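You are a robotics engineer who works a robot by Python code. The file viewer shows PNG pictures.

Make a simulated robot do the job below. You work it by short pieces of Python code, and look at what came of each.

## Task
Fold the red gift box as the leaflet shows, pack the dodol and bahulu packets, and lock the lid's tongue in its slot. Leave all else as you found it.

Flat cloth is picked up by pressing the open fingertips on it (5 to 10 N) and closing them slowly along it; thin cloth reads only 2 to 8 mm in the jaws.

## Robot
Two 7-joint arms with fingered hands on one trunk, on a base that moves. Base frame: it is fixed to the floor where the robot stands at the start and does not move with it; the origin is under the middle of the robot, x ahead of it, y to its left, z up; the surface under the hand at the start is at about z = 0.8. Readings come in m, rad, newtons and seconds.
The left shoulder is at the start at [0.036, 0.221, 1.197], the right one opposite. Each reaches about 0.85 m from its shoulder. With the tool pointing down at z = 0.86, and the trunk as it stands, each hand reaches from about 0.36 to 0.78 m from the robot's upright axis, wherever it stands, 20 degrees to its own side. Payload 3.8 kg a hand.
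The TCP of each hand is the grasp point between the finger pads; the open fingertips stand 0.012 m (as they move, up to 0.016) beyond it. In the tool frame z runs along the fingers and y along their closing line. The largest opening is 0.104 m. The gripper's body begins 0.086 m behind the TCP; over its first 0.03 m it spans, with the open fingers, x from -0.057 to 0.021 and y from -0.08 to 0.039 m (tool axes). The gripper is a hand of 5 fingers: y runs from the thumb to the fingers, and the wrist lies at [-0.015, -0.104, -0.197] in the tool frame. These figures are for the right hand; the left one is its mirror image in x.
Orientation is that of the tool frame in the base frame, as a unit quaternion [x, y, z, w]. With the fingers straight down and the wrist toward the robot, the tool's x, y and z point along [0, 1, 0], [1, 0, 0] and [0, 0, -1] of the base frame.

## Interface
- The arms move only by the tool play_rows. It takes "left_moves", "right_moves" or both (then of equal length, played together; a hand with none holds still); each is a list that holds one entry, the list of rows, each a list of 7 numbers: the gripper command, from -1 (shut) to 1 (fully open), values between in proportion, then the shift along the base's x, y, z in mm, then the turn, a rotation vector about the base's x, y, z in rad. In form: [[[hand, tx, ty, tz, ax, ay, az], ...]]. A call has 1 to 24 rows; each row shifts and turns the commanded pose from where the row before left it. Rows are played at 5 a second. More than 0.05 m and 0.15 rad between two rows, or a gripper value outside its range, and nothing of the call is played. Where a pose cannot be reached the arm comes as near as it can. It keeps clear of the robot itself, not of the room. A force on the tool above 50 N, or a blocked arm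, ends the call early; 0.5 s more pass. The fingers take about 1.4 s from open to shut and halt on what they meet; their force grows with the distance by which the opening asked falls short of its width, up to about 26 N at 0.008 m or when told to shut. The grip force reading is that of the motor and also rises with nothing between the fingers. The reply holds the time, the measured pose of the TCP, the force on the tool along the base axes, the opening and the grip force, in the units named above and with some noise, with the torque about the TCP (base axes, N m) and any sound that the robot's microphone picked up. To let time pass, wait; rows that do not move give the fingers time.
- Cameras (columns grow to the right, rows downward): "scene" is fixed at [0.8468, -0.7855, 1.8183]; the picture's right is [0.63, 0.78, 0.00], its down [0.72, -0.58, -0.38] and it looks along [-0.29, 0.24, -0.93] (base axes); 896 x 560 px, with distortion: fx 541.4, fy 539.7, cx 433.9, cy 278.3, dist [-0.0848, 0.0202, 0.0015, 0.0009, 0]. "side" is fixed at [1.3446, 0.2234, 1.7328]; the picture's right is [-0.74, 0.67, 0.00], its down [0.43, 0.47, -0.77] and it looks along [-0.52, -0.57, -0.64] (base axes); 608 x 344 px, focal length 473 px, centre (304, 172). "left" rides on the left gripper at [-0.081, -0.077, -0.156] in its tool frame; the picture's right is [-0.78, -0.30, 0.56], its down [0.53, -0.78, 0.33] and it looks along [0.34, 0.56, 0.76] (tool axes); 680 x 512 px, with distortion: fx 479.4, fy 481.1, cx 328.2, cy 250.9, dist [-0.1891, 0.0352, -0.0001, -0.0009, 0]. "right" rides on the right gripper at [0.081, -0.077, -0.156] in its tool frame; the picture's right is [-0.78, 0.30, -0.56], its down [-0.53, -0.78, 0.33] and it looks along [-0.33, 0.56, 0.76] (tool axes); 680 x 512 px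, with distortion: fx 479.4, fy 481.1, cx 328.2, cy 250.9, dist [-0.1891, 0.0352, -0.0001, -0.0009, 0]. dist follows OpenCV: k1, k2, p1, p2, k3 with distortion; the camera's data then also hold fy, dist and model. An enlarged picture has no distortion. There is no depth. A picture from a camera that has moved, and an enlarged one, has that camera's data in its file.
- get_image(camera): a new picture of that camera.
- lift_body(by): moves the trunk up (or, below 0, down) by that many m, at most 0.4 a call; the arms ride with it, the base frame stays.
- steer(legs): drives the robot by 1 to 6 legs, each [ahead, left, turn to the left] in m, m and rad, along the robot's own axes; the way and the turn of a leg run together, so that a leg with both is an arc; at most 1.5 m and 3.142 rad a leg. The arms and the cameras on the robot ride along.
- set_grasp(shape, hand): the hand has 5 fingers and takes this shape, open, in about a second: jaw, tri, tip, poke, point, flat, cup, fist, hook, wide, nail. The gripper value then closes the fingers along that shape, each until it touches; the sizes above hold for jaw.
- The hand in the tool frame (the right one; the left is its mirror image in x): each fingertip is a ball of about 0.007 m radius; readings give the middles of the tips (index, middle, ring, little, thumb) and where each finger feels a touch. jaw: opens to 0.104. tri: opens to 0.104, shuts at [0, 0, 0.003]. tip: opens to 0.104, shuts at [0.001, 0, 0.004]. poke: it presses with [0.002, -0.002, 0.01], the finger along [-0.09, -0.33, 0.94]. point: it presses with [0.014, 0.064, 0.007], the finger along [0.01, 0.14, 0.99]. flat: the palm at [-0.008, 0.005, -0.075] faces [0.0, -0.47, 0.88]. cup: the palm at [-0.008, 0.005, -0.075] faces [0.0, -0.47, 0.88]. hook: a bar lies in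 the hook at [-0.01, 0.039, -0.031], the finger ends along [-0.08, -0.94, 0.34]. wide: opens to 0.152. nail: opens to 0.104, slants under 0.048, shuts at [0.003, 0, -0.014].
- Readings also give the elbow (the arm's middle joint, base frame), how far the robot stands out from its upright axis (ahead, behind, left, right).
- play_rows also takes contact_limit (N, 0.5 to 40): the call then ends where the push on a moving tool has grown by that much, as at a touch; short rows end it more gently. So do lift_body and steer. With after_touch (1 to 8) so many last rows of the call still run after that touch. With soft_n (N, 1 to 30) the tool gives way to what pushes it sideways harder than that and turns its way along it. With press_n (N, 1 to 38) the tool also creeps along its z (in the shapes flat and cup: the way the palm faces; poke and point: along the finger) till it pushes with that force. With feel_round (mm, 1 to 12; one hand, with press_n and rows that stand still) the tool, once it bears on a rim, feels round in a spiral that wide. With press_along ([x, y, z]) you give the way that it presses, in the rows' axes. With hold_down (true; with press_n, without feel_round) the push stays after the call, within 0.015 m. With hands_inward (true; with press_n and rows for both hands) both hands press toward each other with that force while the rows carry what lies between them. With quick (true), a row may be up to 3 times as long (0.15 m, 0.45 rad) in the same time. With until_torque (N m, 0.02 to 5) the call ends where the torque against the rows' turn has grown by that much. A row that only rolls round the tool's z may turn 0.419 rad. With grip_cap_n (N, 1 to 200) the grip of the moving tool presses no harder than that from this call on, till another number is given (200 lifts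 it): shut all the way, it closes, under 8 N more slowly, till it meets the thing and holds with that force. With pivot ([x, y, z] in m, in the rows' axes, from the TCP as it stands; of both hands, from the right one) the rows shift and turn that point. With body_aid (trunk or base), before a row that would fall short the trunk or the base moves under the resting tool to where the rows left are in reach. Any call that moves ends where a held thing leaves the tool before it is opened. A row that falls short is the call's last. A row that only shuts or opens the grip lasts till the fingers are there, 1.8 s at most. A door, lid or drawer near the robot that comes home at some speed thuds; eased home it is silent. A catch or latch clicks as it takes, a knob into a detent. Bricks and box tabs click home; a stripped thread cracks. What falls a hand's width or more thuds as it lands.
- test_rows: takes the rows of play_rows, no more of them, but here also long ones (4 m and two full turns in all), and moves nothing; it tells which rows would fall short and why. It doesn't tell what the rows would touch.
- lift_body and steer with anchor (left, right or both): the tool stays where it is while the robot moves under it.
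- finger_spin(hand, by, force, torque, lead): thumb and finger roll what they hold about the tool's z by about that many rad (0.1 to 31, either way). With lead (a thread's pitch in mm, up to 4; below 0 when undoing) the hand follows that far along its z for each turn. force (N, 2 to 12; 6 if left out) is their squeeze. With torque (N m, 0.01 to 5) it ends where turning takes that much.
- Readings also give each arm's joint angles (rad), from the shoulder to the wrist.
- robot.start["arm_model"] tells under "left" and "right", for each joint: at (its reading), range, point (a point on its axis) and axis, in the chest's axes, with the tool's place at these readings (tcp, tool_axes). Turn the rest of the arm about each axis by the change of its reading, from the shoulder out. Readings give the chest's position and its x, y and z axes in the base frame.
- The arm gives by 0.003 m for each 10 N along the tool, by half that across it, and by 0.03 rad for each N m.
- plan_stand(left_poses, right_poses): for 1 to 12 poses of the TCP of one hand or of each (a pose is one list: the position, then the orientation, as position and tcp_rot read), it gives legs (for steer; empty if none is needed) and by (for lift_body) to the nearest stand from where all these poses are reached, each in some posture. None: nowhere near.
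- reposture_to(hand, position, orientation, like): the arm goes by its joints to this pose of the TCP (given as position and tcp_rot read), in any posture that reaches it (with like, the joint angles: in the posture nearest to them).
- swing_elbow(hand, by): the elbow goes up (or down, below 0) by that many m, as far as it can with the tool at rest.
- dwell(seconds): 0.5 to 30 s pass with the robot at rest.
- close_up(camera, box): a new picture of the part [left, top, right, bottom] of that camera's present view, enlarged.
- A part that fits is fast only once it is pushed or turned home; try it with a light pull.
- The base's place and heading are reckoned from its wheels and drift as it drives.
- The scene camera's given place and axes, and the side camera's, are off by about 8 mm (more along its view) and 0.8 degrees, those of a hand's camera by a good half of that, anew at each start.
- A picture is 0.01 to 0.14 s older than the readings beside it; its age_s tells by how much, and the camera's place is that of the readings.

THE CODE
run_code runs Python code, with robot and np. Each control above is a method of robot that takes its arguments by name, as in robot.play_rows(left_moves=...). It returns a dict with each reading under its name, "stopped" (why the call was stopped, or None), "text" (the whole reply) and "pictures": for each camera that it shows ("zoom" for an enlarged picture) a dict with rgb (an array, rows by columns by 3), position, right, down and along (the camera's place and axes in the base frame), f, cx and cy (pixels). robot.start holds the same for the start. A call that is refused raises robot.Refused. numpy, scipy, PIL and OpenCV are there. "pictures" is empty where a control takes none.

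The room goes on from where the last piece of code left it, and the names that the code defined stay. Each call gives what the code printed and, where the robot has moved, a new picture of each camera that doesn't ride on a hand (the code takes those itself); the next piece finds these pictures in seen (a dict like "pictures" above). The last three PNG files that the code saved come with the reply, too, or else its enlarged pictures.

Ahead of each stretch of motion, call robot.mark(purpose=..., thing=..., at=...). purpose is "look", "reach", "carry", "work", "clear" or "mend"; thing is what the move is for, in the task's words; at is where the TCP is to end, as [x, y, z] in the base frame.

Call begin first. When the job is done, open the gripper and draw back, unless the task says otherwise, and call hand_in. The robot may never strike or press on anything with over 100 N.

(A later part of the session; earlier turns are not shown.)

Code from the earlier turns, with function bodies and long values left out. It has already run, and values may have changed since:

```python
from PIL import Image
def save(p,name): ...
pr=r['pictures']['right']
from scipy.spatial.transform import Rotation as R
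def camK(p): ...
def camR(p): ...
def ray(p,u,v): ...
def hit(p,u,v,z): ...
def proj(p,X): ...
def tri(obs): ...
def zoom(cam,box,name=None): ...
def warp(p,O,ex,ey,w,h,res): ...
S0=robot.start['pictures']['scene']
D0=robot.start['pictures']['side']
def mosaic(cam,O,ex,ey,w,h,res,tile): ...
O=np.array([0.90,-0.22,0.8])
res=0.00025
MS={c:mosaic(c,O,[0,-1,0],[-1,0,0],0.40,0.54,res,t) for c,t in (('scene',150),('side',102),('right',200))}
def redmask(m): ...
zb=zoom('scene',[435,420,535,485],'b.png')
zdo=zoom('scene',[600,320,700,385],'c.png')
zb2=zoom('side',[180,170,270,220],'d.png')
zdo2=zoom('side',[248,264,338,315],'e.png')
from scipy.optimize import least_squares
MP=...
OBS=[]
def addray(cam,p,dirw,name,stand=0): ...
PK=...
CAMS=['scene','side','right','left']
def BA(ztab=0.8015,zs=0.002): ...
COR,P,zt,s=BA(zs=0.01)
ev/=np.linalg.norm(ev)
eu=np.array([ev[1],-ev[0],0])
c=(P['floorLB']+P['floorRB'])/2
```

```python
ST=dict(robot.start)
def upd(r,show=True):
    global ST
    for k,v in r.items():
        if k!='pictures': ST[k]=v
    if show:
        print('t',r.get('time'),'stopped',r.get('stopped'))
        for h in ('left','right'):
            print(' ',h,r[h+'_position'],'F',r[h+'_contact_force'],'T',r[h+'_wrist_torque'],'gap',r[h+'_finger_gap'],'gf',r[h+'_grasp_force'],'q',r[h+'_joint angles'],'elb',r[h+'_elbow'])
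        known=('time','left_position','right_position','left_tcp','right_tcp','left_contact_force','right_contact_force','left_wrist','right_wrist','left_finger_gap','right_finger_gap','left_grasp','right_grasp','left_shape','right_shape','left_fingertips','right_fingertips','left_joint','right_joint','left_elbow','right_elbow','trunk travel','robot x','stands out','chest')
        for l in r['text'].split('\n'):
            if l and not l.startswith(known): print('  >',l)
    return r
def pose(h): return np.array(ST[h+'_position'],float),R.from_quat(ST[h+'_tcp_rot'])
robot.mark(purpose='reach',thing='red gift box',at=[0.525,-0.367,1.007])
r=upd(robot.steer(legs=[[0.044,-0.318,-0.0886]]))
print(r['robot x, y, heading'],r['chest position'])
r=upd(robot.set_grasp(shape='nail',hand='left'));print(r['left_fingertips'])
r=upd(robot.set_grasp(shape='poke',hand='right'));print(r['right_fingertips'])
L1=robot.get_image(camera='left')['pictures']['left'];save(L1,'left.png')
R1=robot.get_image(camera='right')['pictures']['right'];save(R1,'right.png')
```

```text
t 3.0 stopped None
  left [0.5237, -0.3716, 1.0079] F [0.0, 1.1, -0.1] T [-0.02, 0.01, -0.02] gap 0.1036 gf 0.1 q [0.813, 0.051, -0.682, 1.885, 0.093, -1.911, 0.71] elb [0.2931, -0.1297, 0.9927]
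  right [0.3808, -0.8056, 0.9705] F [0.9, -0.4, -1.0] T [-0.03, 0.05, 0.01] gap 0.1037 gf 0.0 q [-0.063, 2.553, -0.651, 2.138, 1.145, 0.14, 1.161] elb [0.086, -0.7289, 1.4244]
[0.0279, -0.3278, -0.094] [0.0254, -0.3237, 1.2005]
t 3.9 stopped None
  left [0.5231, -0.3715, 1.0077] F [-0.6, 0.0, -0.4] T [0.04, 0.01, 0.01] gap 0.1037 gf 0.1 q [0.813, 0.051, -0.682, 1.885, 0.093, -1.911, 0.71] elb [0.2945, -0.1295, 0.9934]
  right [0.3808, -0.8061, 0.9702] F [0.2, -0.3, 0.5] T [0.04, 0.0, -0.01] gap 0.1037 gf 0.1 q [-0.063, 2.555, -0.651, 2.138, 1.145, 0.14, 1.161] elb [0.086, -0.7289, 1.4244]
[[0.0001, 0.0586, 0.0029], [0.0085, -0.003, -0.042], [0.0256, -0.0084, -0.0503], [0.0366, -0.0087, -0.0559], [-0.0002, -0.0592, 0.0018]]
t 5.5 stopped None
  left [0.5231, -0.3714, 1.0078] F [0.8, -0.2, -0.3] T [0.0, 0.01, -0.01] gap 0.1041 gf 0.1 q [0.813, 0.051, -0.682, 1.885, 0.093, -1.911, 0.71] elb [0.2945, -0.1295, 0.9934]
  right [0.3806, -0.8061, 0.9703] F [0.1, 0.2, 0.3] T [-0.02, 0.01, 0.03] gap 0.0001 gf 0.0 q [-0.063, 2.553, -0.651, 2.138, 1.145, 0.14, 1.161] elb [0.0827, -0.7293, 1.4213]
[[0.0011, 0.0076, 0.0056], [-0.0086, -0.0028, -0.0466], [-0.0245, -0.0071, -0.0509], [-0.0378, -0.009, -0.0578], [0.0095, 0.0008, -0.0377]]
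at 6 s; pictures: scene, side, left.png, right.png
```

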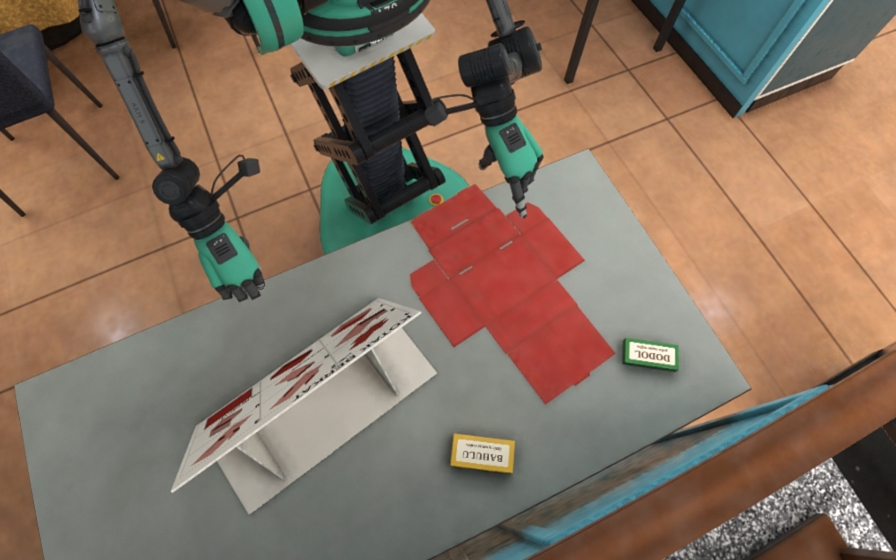

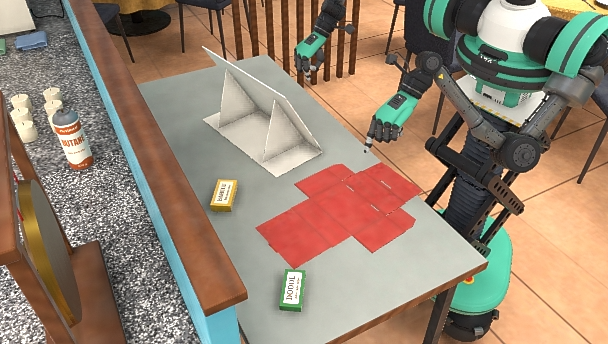

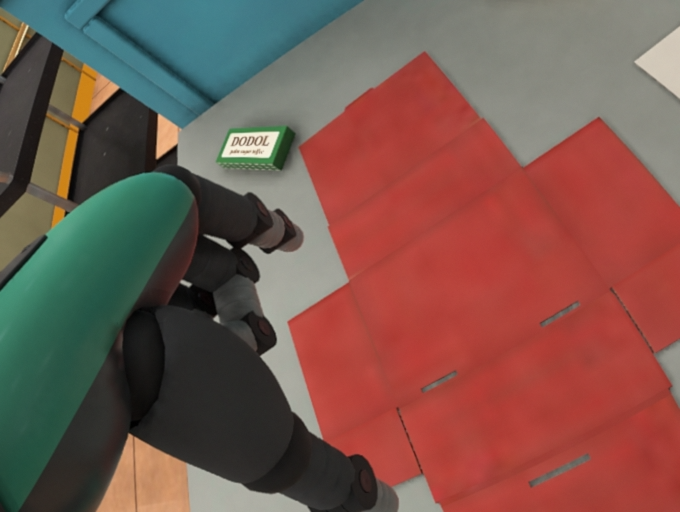

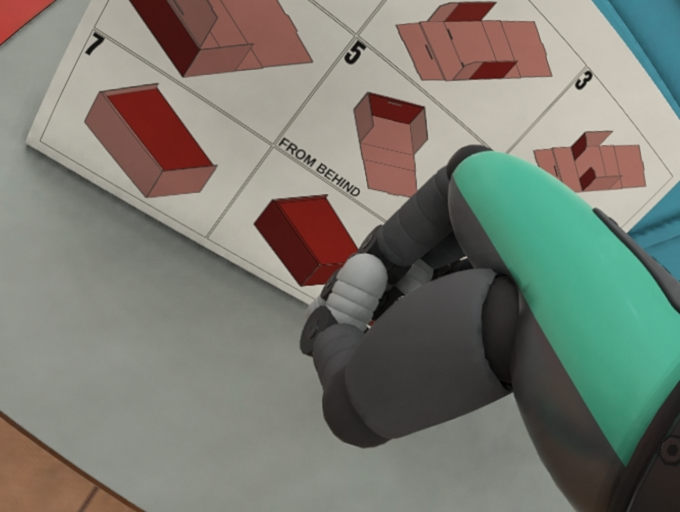

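```python
from scipy.spatial.transform import Slerp
from scipy.interpolate import PchipInterpolator
def corr(p,cam,C=None):
    c=(C or COR)[cam]; Rc=camR(p); R2=Rc@R.from_rotvec(c[3:]).as_matrix()
    q=dict(p); q['position']=np.array(p['position'])+Rc@c[:3]; q['right'],q['down'],q['along']=R2.T; return q
RD=R.from_quat([0.70710678,0.70710678,0,0])
def ori(yaw,tilt=0,roll=0):
    # yaw (deg, base), tilt>0: thumb lower / wrist back ; roll about the heading
    return R.from_euler('z',yaw,degrees=True)*R.from_euler('x',roll,degrees=True)*R.from_euler('y',-tilt,degrees=True)*RD
GR={'left':1.0,'right':1.0}
def path(h,wps,start=None):
    # wps: (pos,rot,grip,nrows); smooth through the points
    p0,r0=start or pose(h); t=[0];Ps=[p0];Rs=[r0];G=[GR[h]]
    for p,r_,g,n in wps:
        t.append(t[-1]+n);Ps.append(np.array(p,float));Rs.append(r_ if r_ is not None else Rs[-1]);G.append(G[-1] if g is None else g)
    ts=np.arange(t[-1]+1)
    PP=PchipInterpolator(t,np.array(Ps))(ts) if len(t)>2 else np.array([Ps[0]+(Ps[1]-Ps[0])*k/t[-1] for k in ts])
    RR=Slerp(t,R.concatenate(Rs))(ts); GG=np.interp(ts,t,G)
    return [[float(GG[i])]+[float(a) for a in (PP[i]-PP[i-1])*1000]+[float(a) for a in (RR[i]*RR[i-1].inv()).as_rotvec()] for i in range(1,len(ts))]
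def chk(rows): return len(rows),round(max(np.linalg.norm(r[1:4]) for r in rows),1),round(max(np.linalg.norm(r[4:]) for r in rows),3)
def play(left=None,right=None,show=True,**kw):
    if left and right:
        n=max(len(left),len(right))
        left=left+[[left[-1][0]]+[0]*6]*(n-len(left)); right=right+[[right[-1][0]]+[0]*6]*(n-len(right))
    if left: kw['left_moves']=[left]
    if right: kw['right_moves']=[right]
    r=robot.play_rows(**kw)
    if left: GR['left']=left[-1][0]
    if right: GR['right']=right[-1][0]
    return upd(r,show)
def test(left=None,right=None):
    kw={}
    if left and right:
        n=max(len(left),len(right))
        left=left+[[left[-1][0]]+[0]*6]*(n-len(left)); right=right+[[right[-1][0]]+[0]*6]*(n-len(right))
    if left: kw['left_moves']=[left]
    if right: kw['right_moves']=[right]
    print(robot.test_rows(**kw)['text'])
class Box:
    def __init__(s,c,yaw,z): s.c=np.array([c[0],c[1],z]);s.yaw=yaw
    def ax(s):
        a=np.radians(s.yaw);return np.array([np.cos(a),np.sin(a),0]),np.array([-np.sin(a),np.cos(a),0])
    def __call__(s,u,v,z=0):
        eu,ev=s.ax();return s.c+(u*eu+v*ev+np.array([0,0,z]))/1000
    def inv(s,X):
        eu,ev=s.ax();d=(np.array(X)-s.c)*1000;return np.array([d@eu,d@ev,d[2]])
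B=Box(c,-5.07,0.8015)
hold=B(-63,-30,30); Rh=ori(B.yaw+40,15)
rr=path('right',[((0.44,-0.58,0.94),ori(20,8),-1,7),(hold,Rh,-1,7)])
Rs=ori(B.yaw-90,15)
ll=path('left',[(B(-63,150,120),ori(-55,8),0.2,7),(B(-63,165,35),Rs,-0.35,7)])
print(chk(rr),chk(ll)); test(ll,rr)
m=mosaic('left',O,[0,-1,0],[-1,0,0],0.40,0.54,res,200);Image.fromarray(m).save('m_left.png')
```

```text
(14, np.float64(39.7), np.float64(0.066)) (14, np.float64(33.0), np.float64(0.125))
right hand would fall short: row 13, 14 (row 13: joint 1, 2 at its end (1 is at the shoulder); short by 0.012 m and 0.017 rad; another posture of the arm reaches the last pose; with body_aid the robot looks for a place from which the rows are in reach)
left fingertips at the last pose, as now bent (base frame): [[0.616, -0.302, 0.85], [0.632, -0.231, 0.881], [0.648, -0.227, 0.888], [0.659, -0.226, 0.894], [0.626, -0.189, 0.819]]
right fingertips at the last pose, as now bent (base frame): [[0.611, -0.432, 0.828], [0.598, -0.454, 0.875], [0.603, -0.47, 0.878], [0.607, -0.483, 0.885], [0.592, -0.435, 0.868]]
at 6 s; pictures: scene, side
```

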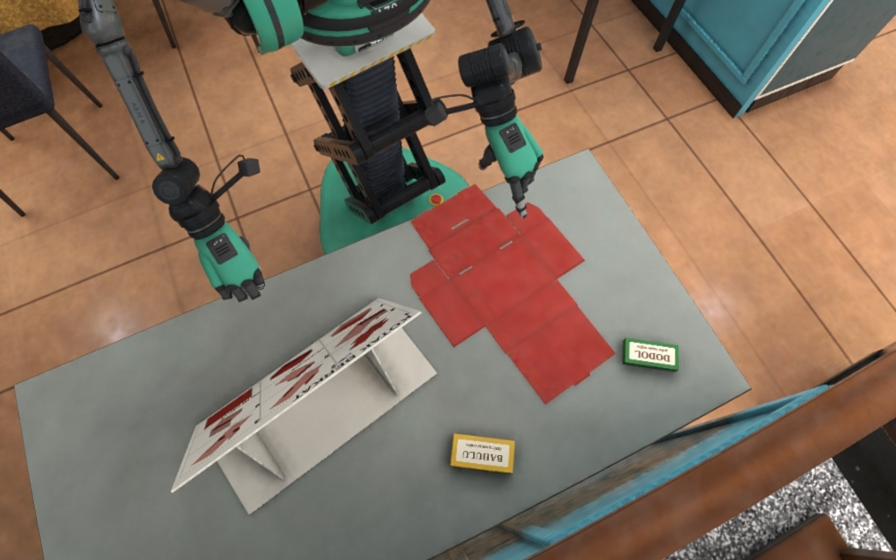

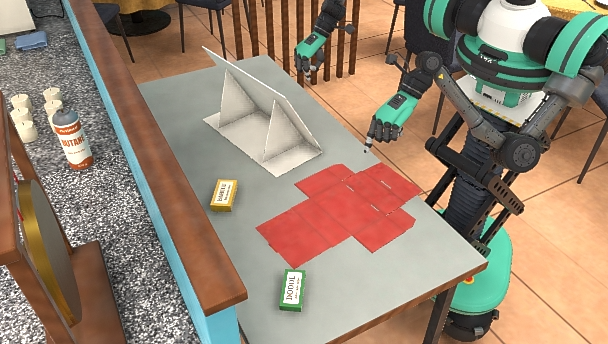

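View /workdir/runs/start0/m_left.png

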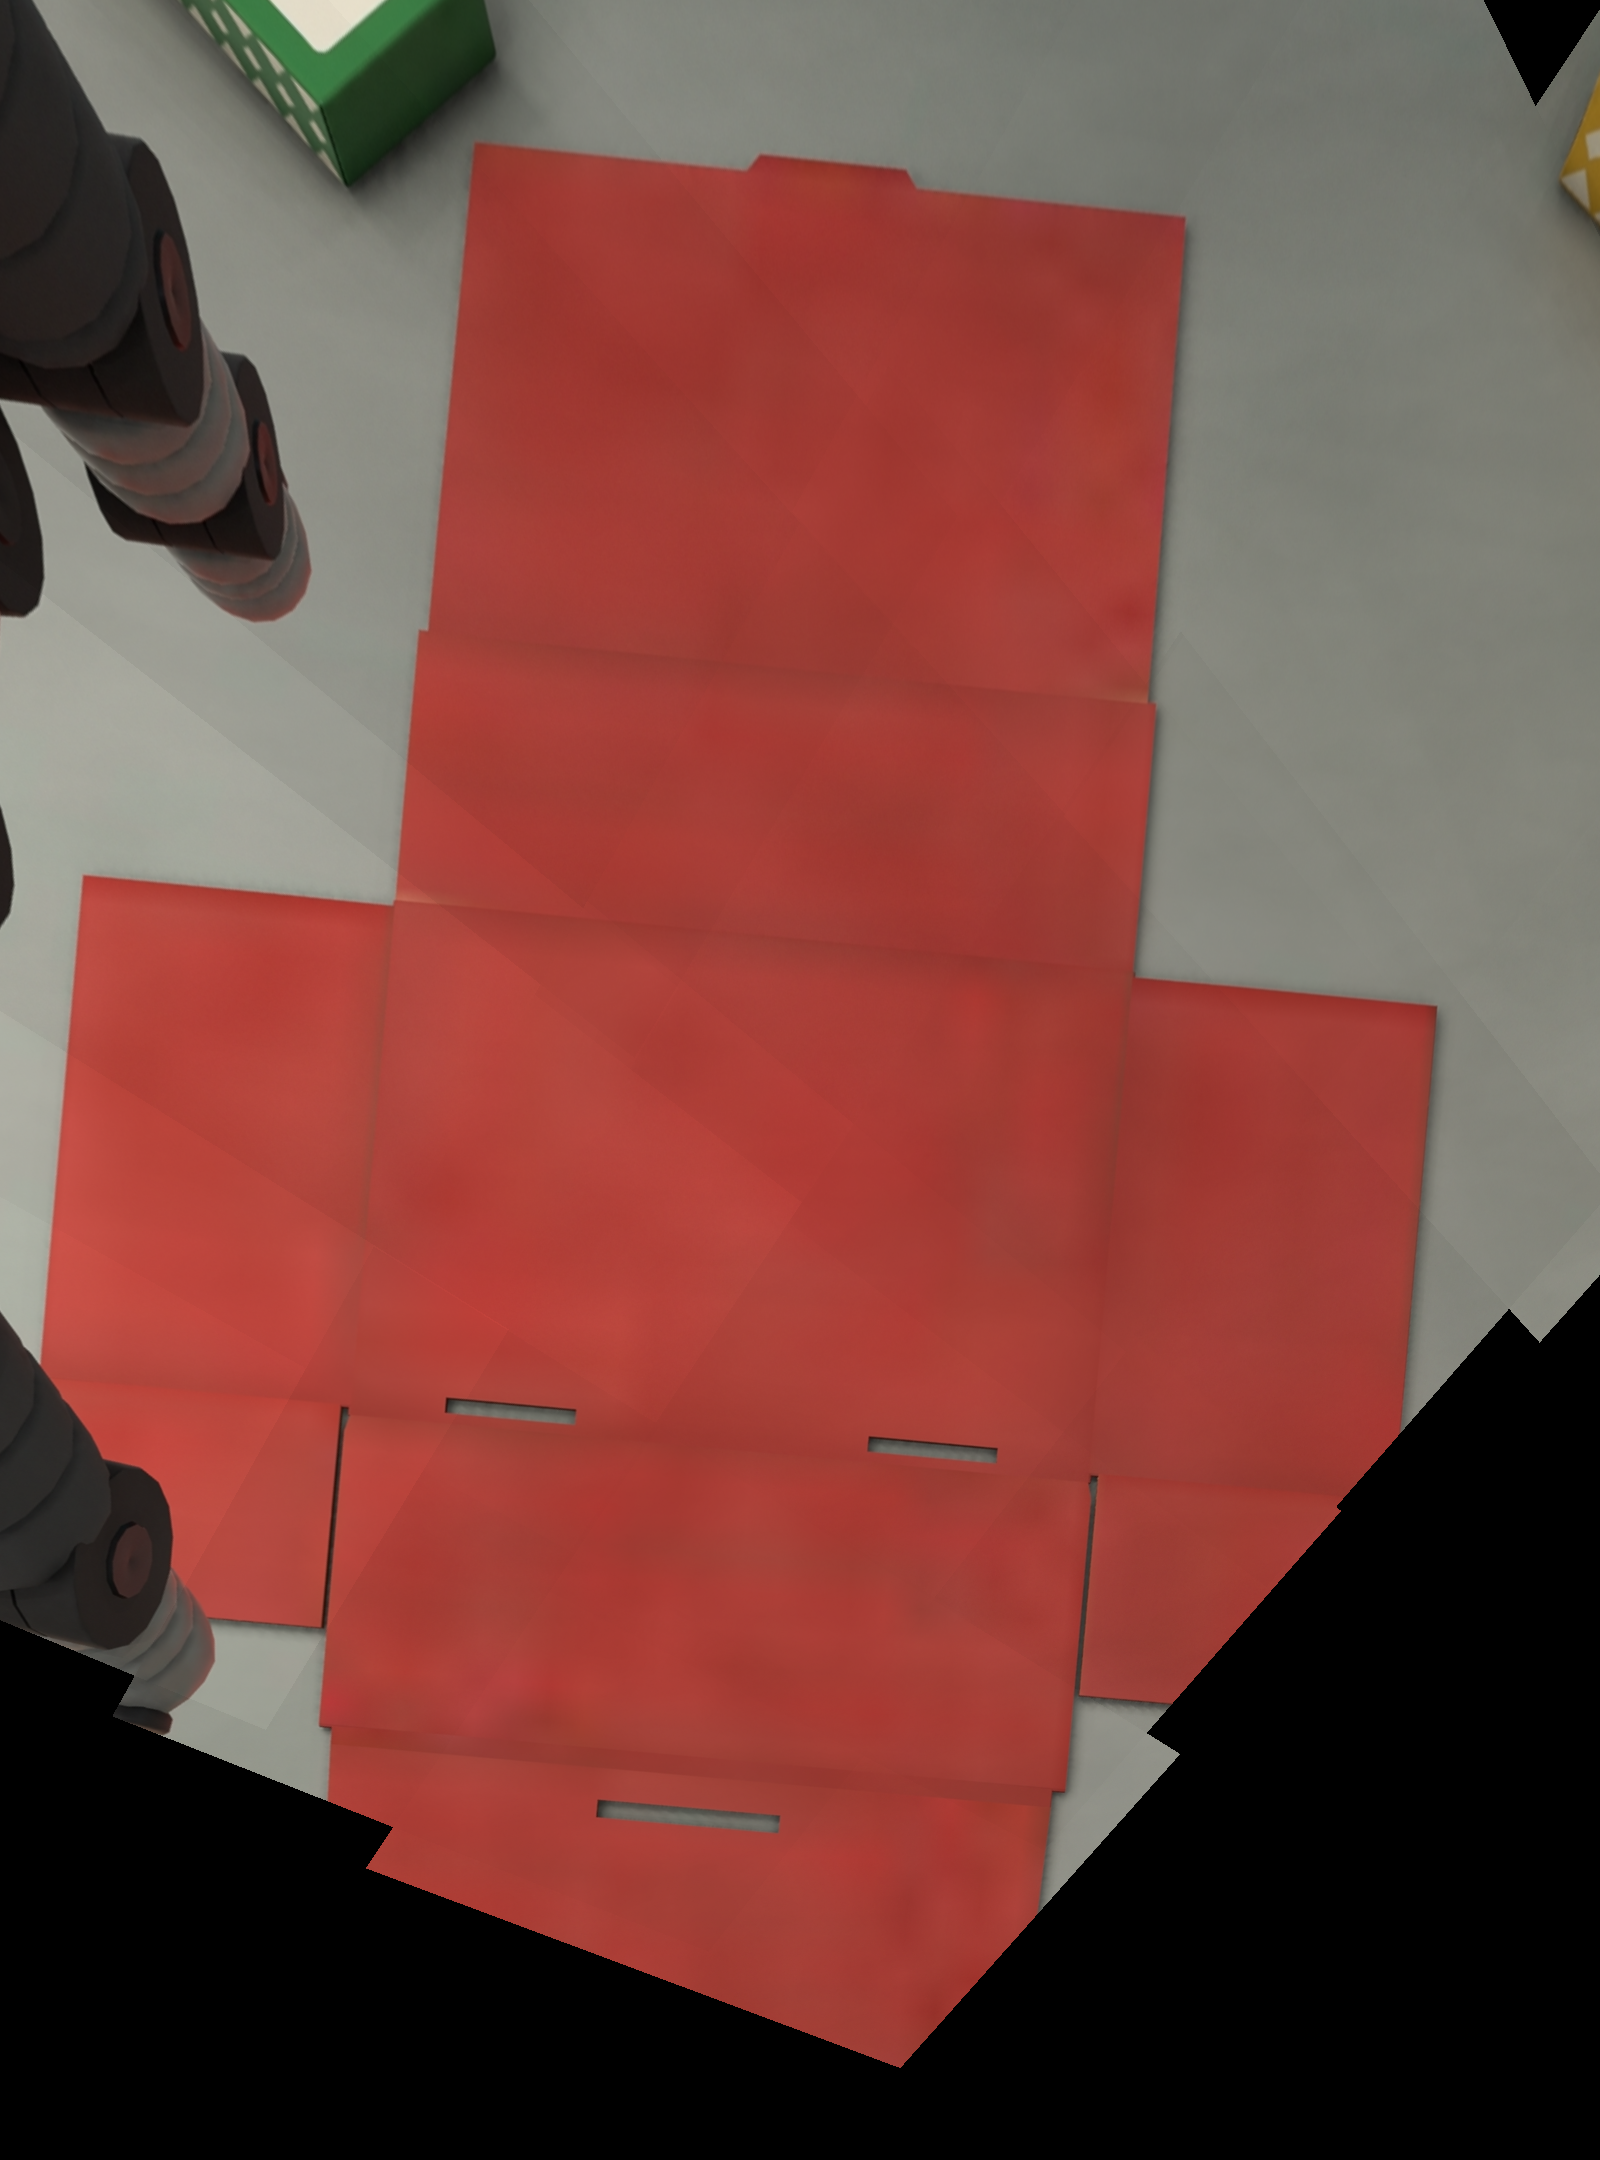

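```python
AM=robot.start['arm_model']
def chest(): return np.array(ST['chest position']),np.array(ST['chest axes']).T
def FK(h,q,ch=None):
    m=AM[h];cp,cR=ch or chest(); Rr=np.eye(3);t=np.zeros(3);pts=[];axs=[]
    for i in range(7):
        a=np.array(m['axis'][i]);a=a/np.linalg.norm(a);p=np.array(m['point'][i])
        pts.append(cp+cR@(Rr@p+t));axs.append(cR@Rr@a)
        Ri=R.from_rotvec(a*(q[i]-m['at'][i])).as_matrix()
        t=t+Rr@(p-Ri@p);Rr=Rr@Ri
    return cp+cR@(Rr@np.array(m['tcp'])+t),R.from_matrix(cR@Rr@np.array(m['tool_axes']).T),np.array(pts),np.array(axs)
for h in('left','right'):
    p,r_,pts,_=FK(h,ST[h+'_joint angles']);print(p,ST[h+'_position'],(r_*pose(h)[1].inv()).magnitude(),pts[3],ST[h+'_elbow'])
def IK(h,p,r_,q0,w=1e-3,ch=None):
    lo,hi=np.array(AM[h]['range']).T; q=np.clip(np.array(q0,float),lo,hi)
    for it in range(60):
        a,b,pts,axs=FK(h,q,ch); e=np.concatenate([p-a,0.3*(r_*b.inv()).as_rotvec()])
        if np.linalg.norm(e)<2e-4: break
        J=np.concatenate([np.cross(axs,a-pts),0.3*axs],1).T
        free=np.ones(7,bool)
        for _ in range(3):
            Jf=J*free; dq=Jf.T@np.linalg.solve(Jf@Jf.T+1e-4*np.eye(6),e)
            bad=((q<=lo)&(dq<0))|((q>=hi)&(dq>0))
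            if not (bad&free).any(): break
            free&=~bad
        q=np.clip(q+dq*min(1,0.4/max(np.abs(dq).max(),1e-9)),lo,hi)
    return q,np.linalg.norm(e)
def sols(h,p,r_,n=60,ch=None):
    lo,hi=np.array(AM[h]['range']).T; rng=np.random.default_rng(0);out=[]
    for i in range(n):
        q,e=IK(h,p,r_,rng.uniform(lo,hi),ch=ch)
        if e<1e-3: out.append((np.minimum(q-lo,hi-q).min(),q,FK(h,q,ch)[2][3]))
    return sorted(out,key=lambda s:s[2][2])
def showsols(h,p,r_,k=12):
    s=sols(h,p,r_)
    for m,q,e in s[::max(1,len(s)//k)]: print('  ',round(m,2),q.round(2),e.round(2))
print('hold');showsols('right',hold,Rh)
print('scoopR');showsols('right',B(-63,-130,10),ori(B.yaw-90,-20))
print('scoopL');showsols('left',B(-63,165,10),Rs)
```

```text
[ 0.52197241 -0.37358908  1.00818731] [0.5231, -0.3714, 1.0078] 0.0018194960183162165 [ 0.29317752 -0.13083392  0.99338312] [0.2945, -0.1295, 0.9934]
[ 0.38041796 -0.80514884  0.96993646] [0.3806, -0.8061, 0.9703] 0.0020974253888206658 [ 0.08593881 -0.72991426  1.42422974] [0.0827, -0.7293, 1.4213]
hold
   0.35 [ 0.41 -0.05 -0.09  1.53  0.5  -1.1  -0.65] [ 0.17 -0.54  0.93]
   0.12 [ 0.41 -0.21  0.05  1.53 -2.74  1.16  2.35] [ 0.17 -0.5   0.94]
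   0.0 [ 0.44 -0.38  0.22  1.53 -2.86  1.22  2.19] [ 0.17 -0.46  0.95]
   0.01 [ 0.44 -0.39  0.24  1.53  0.27 -1.22 -0.96] [ 0.17 -0.45  0.95]
   0.05 [ 0.61  0.44 -0.65  1.53 -2.35  0.81  2.95] [ 0.19 -0.67  0.97]
   0.0 [ 0.94  0.66 -1.17  1.53 -2.23  0.57 -3.  ] [ 0.22 -0.72  1.04]
   0.98 [ 0.95  0.67 -1.18  1.53  0.91 -0.56  0.15] [ 0.22 -0.72  1.05]
   0.53 [ 1.43  0.69 -1.84  1.53 -2.31  0.3  -2.47] [ 0.26 -0.73  1.13]
   0.35 [ 1.58  0.64 -2.06  1.53 -2.52  0.22 -2.12] [ 0.28 -0.72  1.16]
   0.47 [ 1.6   0.63 -2.09  1.53  0.58 -0.21  1.09] [ 0.28 -0.72  1.17]
   0.27 [ 1.74  0.55 -2.29  1.53  0.1  -0.16  1.72] [ 0.29 -0.71  1.2 ]
   0.21 [ 1.77  0.52 -2.36  1.53 -0.1  -0.16  1.97] [ 0.29 -0.7   1.21]
   0.05 [ 1.87  0.43 -2.52  1.53 -0.56 -0.2   2.57] [ 0.3  -0.68  1.23]
scoopR
   0.02 [ 0.8  -0.11 -0.13  1.05  2.84  1.81 -1.47] [ 0.26 -0.53  1.  ]
   0.2 [ 0.8  -0.11 -0.12  1.05 -0.31 -1.81  1.67] [ 0.26 -0.53  1.  ]
   0.06 [ 0.81 -0.34  0.25  1.05  2.42  1.71 -1.65] [ 0.26 -0.48  1.01]
   0.05 [ 0.82 -0.36  0.27  1.05 -0.75 -1.7   1.48] [ 0.26 -0.47  1.01]
   0.03 [ 0.82 -0.37  0.3   1.05  2.37  1.69 -1.67] [ 0.26 -0.47  1.01]
   0.0 [ 0.83 -0.4   0.36  1.05  2.31  1.67 -1.69] [ 0.26 -0.46  1.02]
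   0.25 [ 1.02  0.28 -0.89  1.05 -2.59  1.76 -1.07] [ 0.28 -0.63  1.04]
   0.44 [ 1.3   0.39 -1.46  1.05  1.06 -1.57  2.26] [ 0.3  -0.66  1.1 ]
   0.59 [ 1.5   0.38 -1.83  1.05 -1.78  1.41 -0.83] [ 0.31 -0.66  1.14]
   0.61 [ 1.52  0.37 -1.87  1.05  1.4  -1.4   2.32] [ 0.31 -0.65  1.15]
   0.49 [ 1.63  0.33 -2.08  1.05  1.58 -1.3   2.33] [ 0.32 -0.64  1.17]
   0.27 [ 1.72  0.27 -2.29  1.05 -1.37  1.2  -0.83] [ 0.33 -0.63  1.2 ]
   0.22 [ 1.75  0.25 -2.34  1.05  1.82 -1.17  2.31] [ 0.33 -0.62  1.2 ]
   0.01 [ 1.83  0.15 -2.56  1.05 -1.1   1.07 -0.88] [ 0.33 -0.6   1.22]
scoopL
   0.39 [ 0.96  0.07  0.12  0.62  0.85 -1.62 -1.71] [ 0.33 -0.11  1.03]
   0.49 [ 0.97  0.2  -0.27  0.62  1.25 -1.52 -1.66] [ 0.33 -0.08  1.04]
   0.57 [ 1.    0.28 -0.53  0.62 -1.64  1.44  1.5 ] [ 0.33 -0.06  1.04]
   0.59 [ 1.03  0.33 -0.7   0.62 -1.48  1.39  1.5 ] [ 0.33 -0.05  1.05]
   0.59 [ 1.05  0.35 -0.78  0.62  1.74 -1.37 -1.64] [ 0.33 -0.05  1.05]
   0.01 [ 1.18 -0.2   1.24  0.62  2.85  1.71  1.12] [ 0.34 -0.16  1.07]
   0.59 [ 1.19  0.42 -1.26  0.62 -0.95  1.25  1.45] [ 0.34 -0.04  1.08]
   0.23 [ 1.46 -0.17  2.13  0.62  1.99  1.54  0.94] [ 0.36 -0.16  1.12]
   0.13 [ 1.53 -0.11  2.43  0.62  1.7   1.46  0.91] [ 0.37 -0.15  1.14]
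   0.07 [ 1.55 -0.09  2.49  0.62  1.64  1.44  0.91] [ 0.37 -0.14  1.14]
   0.03 [ 1.55  0.3  -2.53  0.62 -2.82 -1.15 -2.03] [ 0.37 -0.06  1.14]
   0.01 [ 1.56 -0.07  2.56  0.62 -1.57 -1.42 -2.23] [ 0.37 -0.14  1.14]
at 6 s; pictures: none, as the robot has not moved
```

```python
def leafdist(X):
    # distance to the leaflet's face (left edge y=-0.635)
    X=np.atleast_2d(X);a=np.array([0.485,0.80]);b=np.array([0.632,1.07]);d=b-a
    t=np.clip((X[:,[0,2]]-a)@d/(d@d),0,1);e=X[:,[0,2]]-(a+t[:,None]*d)
    return np.sqrt((e**2).sum(1)+np.maximum(X[:,1]+0.635,0)**2)
tgt=B(-63,-30,60)
qg,e=IK('right',tgt,Rh,[0.95,0.67,-1.18,1.53,0.91,-0.56,0.15]);print(qg.round(2),e)
q0=np.array(ST['right_joint angles'])
for s_ in np.linspace(0,1,11):
    p,r_,pts,_=FK('right',q0+(qg-q0)*s_)
    kn=p+r_.apply([-0.03,0.04,-0.05]); cam=p+r_.apply([0.081,-0.077,-0.156])
    print(round(s_,1),p.round(3),pts[5].round(3),leafdist(np.array([p,kn,pts[5]])).round(3),'to left hand',np.linalg.norm(kn-pose('left')[0]).round(3))
```

```text
[ 0.98  0.69 -1.16  1.59  0.93 -0.62  0.17] 9.168272086413962e-06
0.0 [ 0.38  -0.805  0.97 ] [ 0.275 -0.811  1.167] [0.173 0.164 0.36 ] to left hand 0.479
0.1 [ 0.387 -0.828  0.959] [ 0.268 -0.832  1.149] [0.162 0.158 0.357] to left hand 0.502
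0.2 [ 0.396 -0.839  0.939] [ 0.268 -0.844  1.122] [0.145 0.144 0.345] to left hand 0.514
0.3 [ 0.41  -0.836  0.913] [ 0.276 -0.846  1.091] [0.12  0.121 0.323] to left hand 0.511
0.4 [ 0.43  -0.818  0.883] [ 0.293 -0.836  1.059] [0.088 0.089 0.293] to left hand 0.494
0.5 [ 0.458 -0.784  0.856] [ 0.319 -0.814  1.029] [0.051 0.051 0.256] to left hand 0.463
0.6 [ 0.49  -0.735  0.836] [ 0.352 -0.78   1.006] [0.013 0.01  0.215] to left hand 0.418
0.7 [ 0.524 -0.674  0.825] [ 0.39  -0.734  0.993] [0.023 0.028 0.176] to left hand 0.362
0.8 [ 0.558 -0.602  0.826] [ 0.428 -0.677  0.992] [0.061 0.059 0.142] to left hand 0.297
0.9 [ 0.585 -0.522  0.838] [ 0.462 -0.611  1.003] [0.133 0.121 0.119] to left hand 0.229
1.0 [ 0.604 -0.439  0.862] [ 0.488 -0.538  1.025] [0.21  0.203 0.143] to left hand 0.167
at 6 s; pictures: none, as the robot has not moved
```

```python
robot.mark(purpose='reach',thing='floor of the red gift box',at=list(map(float,hold)))
r=upd(robot.swing_elbow(hand='right',by=-0.33))
rr=path('right',[((0.44,-0.58,0.94),ori(20,8),-1,7),(hold,Rh,-1,7)])
ll=path('left',[(B(-63,150,120),ori(-55,8),0.2,7),(B(-63,165,35),Rs,-0.35,7)])
test(ll,rr)
```

```text
t 7.9 stopped None
  left [0.5232, -0.3715, 1.0078] F [1.4, -1.2, -0.3] T [-0.01, 0.0, 0.01] gap 0.1041 gf 0.1 q [0.815, 0.051, -0.682, 1.885, 0.094, -1.913, 0.71] elb [0.2962, -0.1288, 0.9915]
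  right [0.3821, -0.8067, 0.9701] F [0.4, 0.9, -0.6] T [0.0, 0.0, 0.0] gap 0.0001 gf 0.0 q [0.098, 2.393, -0.661, 2.138, -0.806, 0.091, 2.995] elb [0.0496, -0.7619, 1.3978]
  > right hand out of reach, approached as far as the arm can: row 1
right hand would fall short: row 13, 14 (row 13: joint 1, 2 at its end (1 is at the shoulder); short by 0.012 m and 0.017 rad; another posture of the arm reaches the last pose; with body_aid the robot looks for a place from which the rows are in reach)
left fingertips at the last pose, as now bent (base frame): [[0.616, -0.302, 0.85], [0.632, -0.231, 0.881], [0.648, -0.227, 0.888], [0.659, -0.225, 0.894], [0.626, -0.189, 0.819]]
right fingertips at the last pose, as now bent (base frame): [[0.604, -0.435, 0.829], [0.595, -0.454, 0.876], [0.601, -0.47, 0.883], [0.605, -0.482, 0.888], [0.589, -0.44, 0.87]]
at 8 s; pictures: scene, side
```

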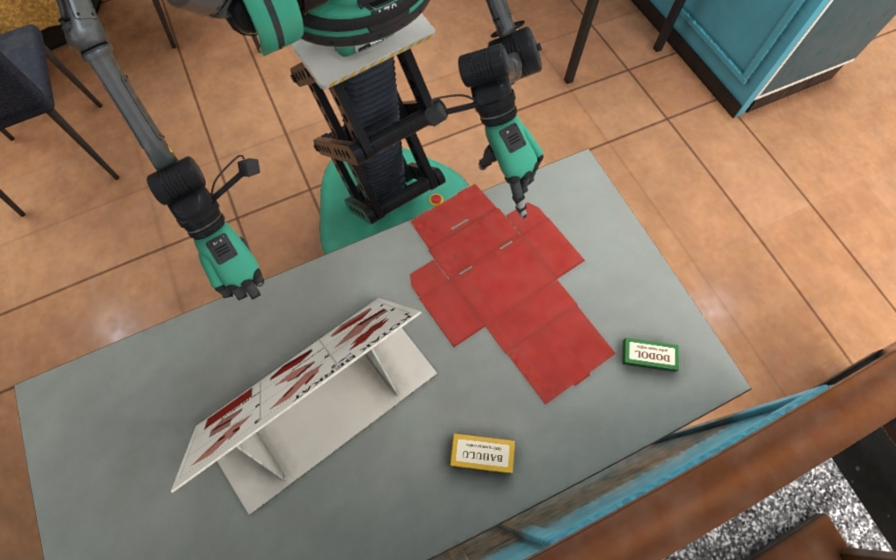

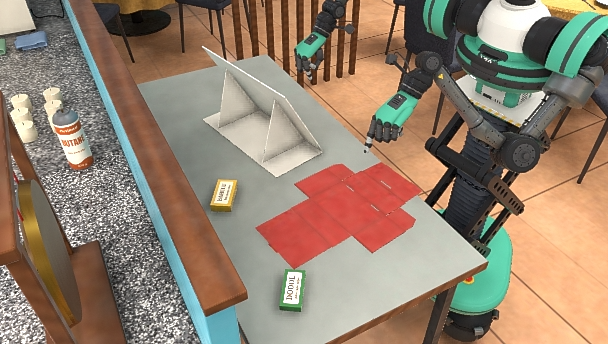

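```python
q0=np.array(ST['right_joint angles'])
def jpath(h,q0,qg):
    md=9;mz=9;dev=0;p0=FK(h,q0)[0];p1=FK(h,qg)[0]
    for s_ in np.linspace(0,1,31):
        p,r_,pts,_=FK(h,q0+(qg-q0)*s_)
        X=np.array([p,p+r_.apply([-0.05,0.04,-0.05]),p+r_.apply([0.02,0.04,-0.05]),pts[5],p+r_.apply([0.081,-0.077,-0.156])])
        md=min(md,leafdist(X).min());mz=min(mz,X[:,2].min())
        dev=max(dev,np.linalg.norm(np.cross(p-p0,(p1-p0)/np.linalg.norm(p1-p0))))
    return round(md,3),round(mz,3),round(dev,3)
for tg in [(0.45,-0.55,0.97),(0.48,-0.50,0.97),(0.5,-0.48,1.0),(0.44,-0.5,0.95),(0.52,-0.46,0.97)]:
    for ro,nm in((ori(20,8),'a'),(Rh,'b')):
        for like in([0.95,0.67,-1.18,1.53,0.91,-0.56,0.15],[1.3,0.9,-1.5,2.0,0.8,-0.5,0.8],[1.2,1.3,-1.3,2.1,1.0,-0.5,0.8]):
            qg,e=IK('right',np.array(tg),ro,like);print(tg,nm,qg.round(2),round(e,4),jpath('right',q0,qg),FK('right',qg)[2][3].round(2))
```

```text
(0.45, -0.55, 0.97) a [ 0.88  1.35 -0.92  2.34  0.94 -0.92  0.64] 0.0 (np.float64(0.086), np.float64(0.969), np.float64(0.079)) [ 0.09 -0.83  1.15]
(0.45, -0.55, 0.97) a [ 1.42  1.39 -1.48  2.34  0.95 -0.83  0.71] 0.0 (np.float64(0.089), np.float64(0.97), np.float64(0.069)) [ 0.1  -0.84  1.18]
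(0.45, -0.55, 0.97) a [ 1.27  1.39 -1.33  2.34  0.95 -0.86  0.7 ] 0.0002 (np.float64(0.089), np.float64(0.97), np.float64(0.071)) [ 0.1  -0.84  1.17]
(0.45, -0.55, 0.97) b [ 0.9   1.47 -1.    2.28  1.24 -0.57  0.19] 0.0001 (np.float64(0.09), np.float64(0.964), np.float64(0.058)) [ 0.07 -0.84  1.17]
(0.45, -0.55, 0.97) b [ 1.5   1.48 -1.62  2.28  1.25 -0.52  0.22] 0.0002 (np.float64(0.091), np.float64(0.963), np.float64(0.049)) [ 0.07 -0.84  1.19]
(0.45, -0.55, 0.97) b [ 1.26  1.48 -1.38  2.28  1.25 -0.54  0.21] 0.0 (np.float64(0.091), np.float64(0.964), np.float64(0.052)) [ 0.07 -0.84  1.18]
(0.48, -0.5, 0.97) a [ 0.94  1.09 -0.95  2.25  0.83 -1.09  0.68] 0.0 (np.float64(0.054), np.float64(0.965), np.float64(0.094)) [ 0.15 -0.81  1.11]
(0.48, -0.5, 0.97) a [ 1.42  1.17 -1.47  2.25  0.87 -0.94  0.83] 0.0 (np.float64(0.059), np.float64(0.968), np.float64(0.083)) [ 0.16 -0.82  1.17]
(0.48, -0.5, 0.97) a [ 1.28  1.16 -1.32  2.25  0.86 -0.98  0.79] 0.0 (np.float64(0.057), np.float64(0.967), np.float64(0.086)) [ 0.16 -0.82  1.15]
(0.48, -0.5, 0.97) b [ 0.94  1.22 -1.01  2.22  1.05 -0.73  0.34] 0.0 (np.float64(0.062), np.float64(0.961), np.float64(0.075)) [ 0.12 -0.82  1.13]
(0.48, -0.5, 0.97) b [ 1.49  1.27 -1.6   2.22  1.05 -0.59  0.47] 0.0 (np.float64(0.063), np.float64(0.963), np.float64(0.063)) [ 0.13 -0.83  1.18]
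(0.48, -0.5, 0.97) b [ 1.28  1.27 -1.37  2.22  1.05 -0.64  0.42] 0.0 (np.float64(0.063), np.float64(0.962), np.float64(0.068)) [ 0.13 -0.83  1.16]
(0.5, -0.48, 1.0) a [ 1.04  0.97 -0.95  2.19  0.87 -1.2   0.67] 0.0 (np.float64(0.042), np.float64(0.97), np.float64(0.111)) [ 0.18 -0.79  1.1 ]
(0.5, -0.48, 1.0) a [ 1.5   1.07 -1.45  2.19  0.95 -1.01  0.83] 0.0 (np.float64(0.047), np.float64(0.97), np.float64(0.099)) [ 0.19 -0.8   1.17]
(0.5, -0.48, 1.0) a [ 1.35  1.05 -1.29  2.19  0.93 -1.06  0.78] 0.0 (np.float64(0.046), np.float64(0.97), np.float64(0.103)) [ 0.19 -0.8   1.15]
(0.5, -0.48, 1.0) b [ 1.03  1.11 -0.99  2.17  1.08 -0.85  0.35] 0.0 (np.float64(0.051), np.float64(0.97), np.float64(0.092)) [ 0.15 -0.81  1.12]
(0.5, -0.48, 1.0) b [ 1.57  1.18 -1.58  2.17  1.11 -0.66  0.49] 0.0 (np.float64(0.056), np.float64(0.97), np.float64(0.079)) [ 0.16 -0.82  1.18]
(0.5, -0.48, 1.0) b [ 1.34  1.17 -1.33  2.17  1.1  -0.74  0.43] 0.0 (np.float64(0.055), np.float64(0.97), np.float64(0.084)) [ 0.16 -0.82  1.16]
(0.44, -0.5, 0.95) a [ 0.83  1.19 -0.95  2.38  0.74 -1.05  0.77] 0.0 (np.float64(0.076), np.float64(0.948), np.float64(0.079)) [ 0.12 -0.82  1.11]
(0.44, -0.5, 0.95) a [ 1.32  1.25 -1.46  2.38  0.75 -0.94  0.91] 0.0 (np.float64(0.08), np.float64(0.95), np.float64(0.071)) [ 0.13 -0.83  1.16]
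(0.44, -0.5, 0.95) a [ 1.2   1.25 -1.34  2.38  0.75 -0.96  0.88] 0.0 (np.float64(0.079), np.float64(0.95), np.float64(0.073)) [ 0.13 -0.83  1.15]
(0.44, -0.5, 0.95) b [ 0.83  1.33 -1.    2.34  0.93 -0.66  0.44] 0.0 (np.float64(0.085), np.float64(0.946), np.float64(0.058)) [ 0.09 -0.83  1.14]
(0.44, -0.5, 0.95) b [ 1.38  1.37 -1.57  2.34  0.89 -0.57  0.56] 0.0 (np.float64(0.087), np.float64(0.949), np.float64(0.051)) [ 0.1  -0.83  1.17]
(0.44, -0.5, 0.95) b [ 1.2   1.37 -1.38  2.34  0.91 -0.6   0.52] 0.0 (np.float64(0.087), np.float64(0.948), np.float64(0.053)) [ 0.1  -0.83  1.16]
(0.52, -0.46, 0.97) a [ 1.01  0.86 -1.    2.09  0.77 -1.17  0.67] 0.0 (np.float64(0.018), np.float64(0.958), np.float64(0.111)) [ 0.2  -0.77  1.08]
(0.52, -0.46, 0.97) a [ 1.44  0.96 -1.47  2.09  0.85 -0.99  0.87] 0.0 (np.float64(0.025), np.float64(0.962), np.float64(0.099)) [ 0.21 -0.79  1.16]
(0.52, -0.46, 0.97) a [ 1.31  0.95 -1.33  2.09  0.83 -1.04  0.81] 0.0 (np.float64(0.022), np.float64(0.961), np.float64(0.103)) [ 0.21 -0.78  1.14]
(0.52, -0.46, 0.97) b [ 1.01  1.   -1.04  2.08  0.97 -0.83  0.36] 0.0001 (np.float64(0.027), np.float64(0.954), np.float64(0.094)) [ 0.17 -0.79  1.1 ]
(0.52, -0.46, 0.97) b [ 1.5   1.06 -1.59  2.08  0.99 -0.64  0.56] 0.0001 (np.float64(0.029), np.float64(0.957), np.float64(0.08)) [ 0.19 -0.8   1.17]
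(0.52, -0.46, 0.97) b [ 1.29  1.05 -1.36  2.08  0.99 -0.71  0.48] 0.0001 (np.float64(0.029), np.float64(0.956), np.float64(0.086)) [ 0.18 -0.8   1.14]
at 8 s; pictures: none, as the robot has not moved
```

```python
tg=np.array([0.43,-0.55,0.95]); qg,e=IK('right',tg,Rh,[0.83,1.4,-1.0,2.33,1.1,-0.55,0.3]);print(qg.round(2),jpath('right',q0,qg))
r=upd(robot.reposture_to(hand='right',position=tg.tolist(),orientation=Rh.as_quat().tolist(),like=qg.tolist()))
GR['right']=-1
rr=path('right',[((0.54,-0.475,0.90),Rh,-1,7),(B(-63,-30,22),Rh,-1,7)])
ll=path('left',[(B(-63,150,120),ori(-55,8),0.2,7),(B(-63,160,30),Rs,-0.4,7)])
print(chk(rr),chk(ll)); t_=robot.test_rows(left_moves=[ll],right_moves=[rr])['text'];print(t_)
if 'short' not in t_:
    robot.mark(purpose='reach',thing='left side flap of the red gift box',at=B(-63,160,30).tolist())
    r=play(ll,rr);print(r['left_fingertips'],r['right_fingertips'])
```

```text
[ 0.81  1.52 -1.01  2.33  1.15 -0.49  0.24] (np.float64(0.099), np.float64(0.947), np.float64(0.045))
t 11.3 stopped None
  left [0.5225, -0.3745, 1.0086] F [0.5, -0.5, -0.7] T [0.0, 0.02, -0.06] gap 0.1041 gf 0.0 q [0.81, 0.052, -0.682, 1.883, 0.093, -1.908, 0.71] elb [0.2936, -0.1294, 0.9957]
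  right [0.4312, -0.5503, 0.9518] F [-0.1, -0.5, -0.8] T [-0.03, 0.03, 0.01] gap 0.0001 gf 0.0 q [0.707, 1.522, -0.904, 2.332, 1.148, -0.494, 0.239] elb [0.0546, -0.843, 1.1783]
(14, np.float64(23.4), np.float64(0.001)) (14, np.float64(33.8), np.float64(0.125))
every row is in reach
left fingertips at the last pose, as now bent (base frame): [[0.617, -0.304, 0.844], [0.632, -0.233, 0.875], [0.648, -0.229, 0.882], [0.659, -0.227, 0.889], [0.626, -0.191, 0.813]]
right fingertips at the last pose, as now bent (base frame): [[0.603, -0.436, 0.819], [0.595, -0.455, 0.866], [0.601, -0.471, 0.873], [0.605, -0.483, 0.878], [0.589, -0.441, 0.861]]
t 14.7 stopped None
  left [0.6202, -0.2468, 0.8305] F [-0.6, 0.2, 0.1] T [0.02, 0.02, 0.0] gap 0.0321 gf 0.0 q [0.965, 0.295, -0.473, 0.738, 1.452, -1.473, -1.559] elb [0.3252, -0.0557, 1.0332]
  right [0.604, -0.4386, 0.8216] F [0.1, 0.2, 0.7] T [0.01, 0.01, 0.0] gap 0.0001 gf 0.0 q [0.902, 0.651, -1.136, 1.517, 0.906, -0.567, 0.113] elb [0.2194, -0.7199, 1.0348]
  > left joints allow a turn about the tool's z of: [0.175, -3.665]
  > right joints allow a turn about the tool's z of: [2.967, -1.571]
[[-0.002, 0.0219, -0.0137], [0.0079, -0.0043, -0.0473], [0.0253, -0.0072, -0.0548], [0.0366, -0.0083, -0.0624], [-0.0018, -0.0243, -0.0146]] [[0.0022, 0.0011, 0.0029], [-0.0089, -0.0032, -0.0471], [-0.0245, -0.0067, -0.0556], [-0.0372, -0.0087, -0.0614], [0.0057, -0.0028, -0.0409]]
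at 15 s; pictures: scene, side
```

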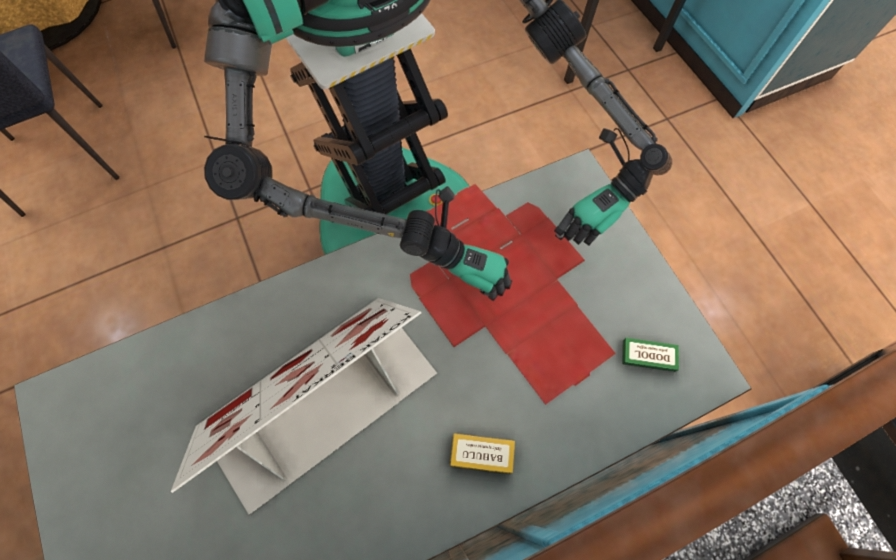

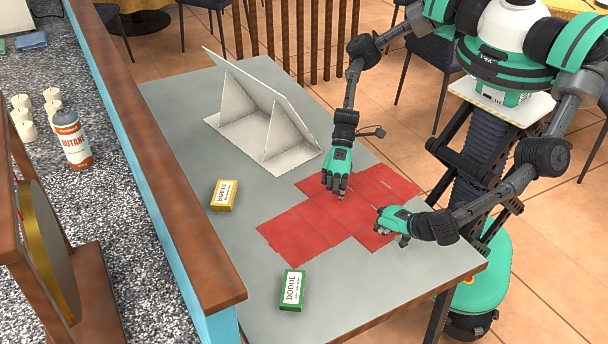

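```python
robot.mark(purpose='work',thing='floor of the red gift box (hold it down)',at=B(-63,-30,10).tolist())
r=play(right=[[-1,0,0,-5,0,0,0]]+[[-1,0,0,0,0,0,0]]*5,press_n=12,press_along=[0,0,-1],hold_down=True)
def tips(h):
    p,r_=pose(h);return p+r_.apply(np.array(ST[h+'_fingertips']))
print(tips('right')[0],tips('left')[[0,4]])
def pic(cam,name=None):
    p=robot.get_image(camera=cam)['pictures'][cam]
    if name: save(p,name)
    return p
def zoomat(cam,X,w,name=None):
    p=pic(cam);u,v=proj(corr(p,cam),X)[0];H0,W0=p['rgb'].shape[:2];h=w*H0/W0
    u=min(max(u,w/2),W0-w/2);v=min(max(v,h/2),H0-h/2)
    return zoom(cam,[u-w/2,v-h/2,u+w/2,v+h/2],name)
L2=pic('left')
za=zoomat('left',tips('left')[[0,4]].mean(0),260,'a.png')
zb_=zoomat('side',tips('left')[[0,4]].mean(0),60,'b.png')
zc=zoomat('scene',tips('left')[[0,4]].mean(0),100,'c.png')
```

```text
t 16.1 stopped None
  left [0.6205, -0.2482, 0.8311] F [-0.5, 0.2, -0.2] T [0.01, -0.02, 0.01] gap 0.0311 gf 0.1 q [0.965, 0.295, -0.473, 0.74, 1.452, -1.471, -1.557] elb [0.3252, -0.0557, 1.0332]
  right [0.6055, -0.4373, 0.811] F [-0.2, 0.2, 12.1] T [0.09, -0.02, 0.04] gap 0.0001 gf 0.2 q [0.888, 0.635, -1.141, 1.482, 0.906, -0.529, 0.094] elb [0.219, -0.7156, 1.0322]
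  > left_mean force: [-0.01, 0.08, -0.16]
  > right_mean force: [-0.29, -0.52, 9.17]
  > right_still pressing with: 12
  > right_touch: [[0.0048, 0.0025, 0.0098], -, -, -, -]
  > right joints allow a turn about the tool's z of: [2.793, -0.175]
[ 0.60419309 -0.4363784   0.80773616] [[ 0.61596049 -0.26667538  0.85101766]
 [ 0.62096201 -0.22192244  0.84014249]]
at 16 s; pictures: scene, side, a.png, b.png, c.png
```

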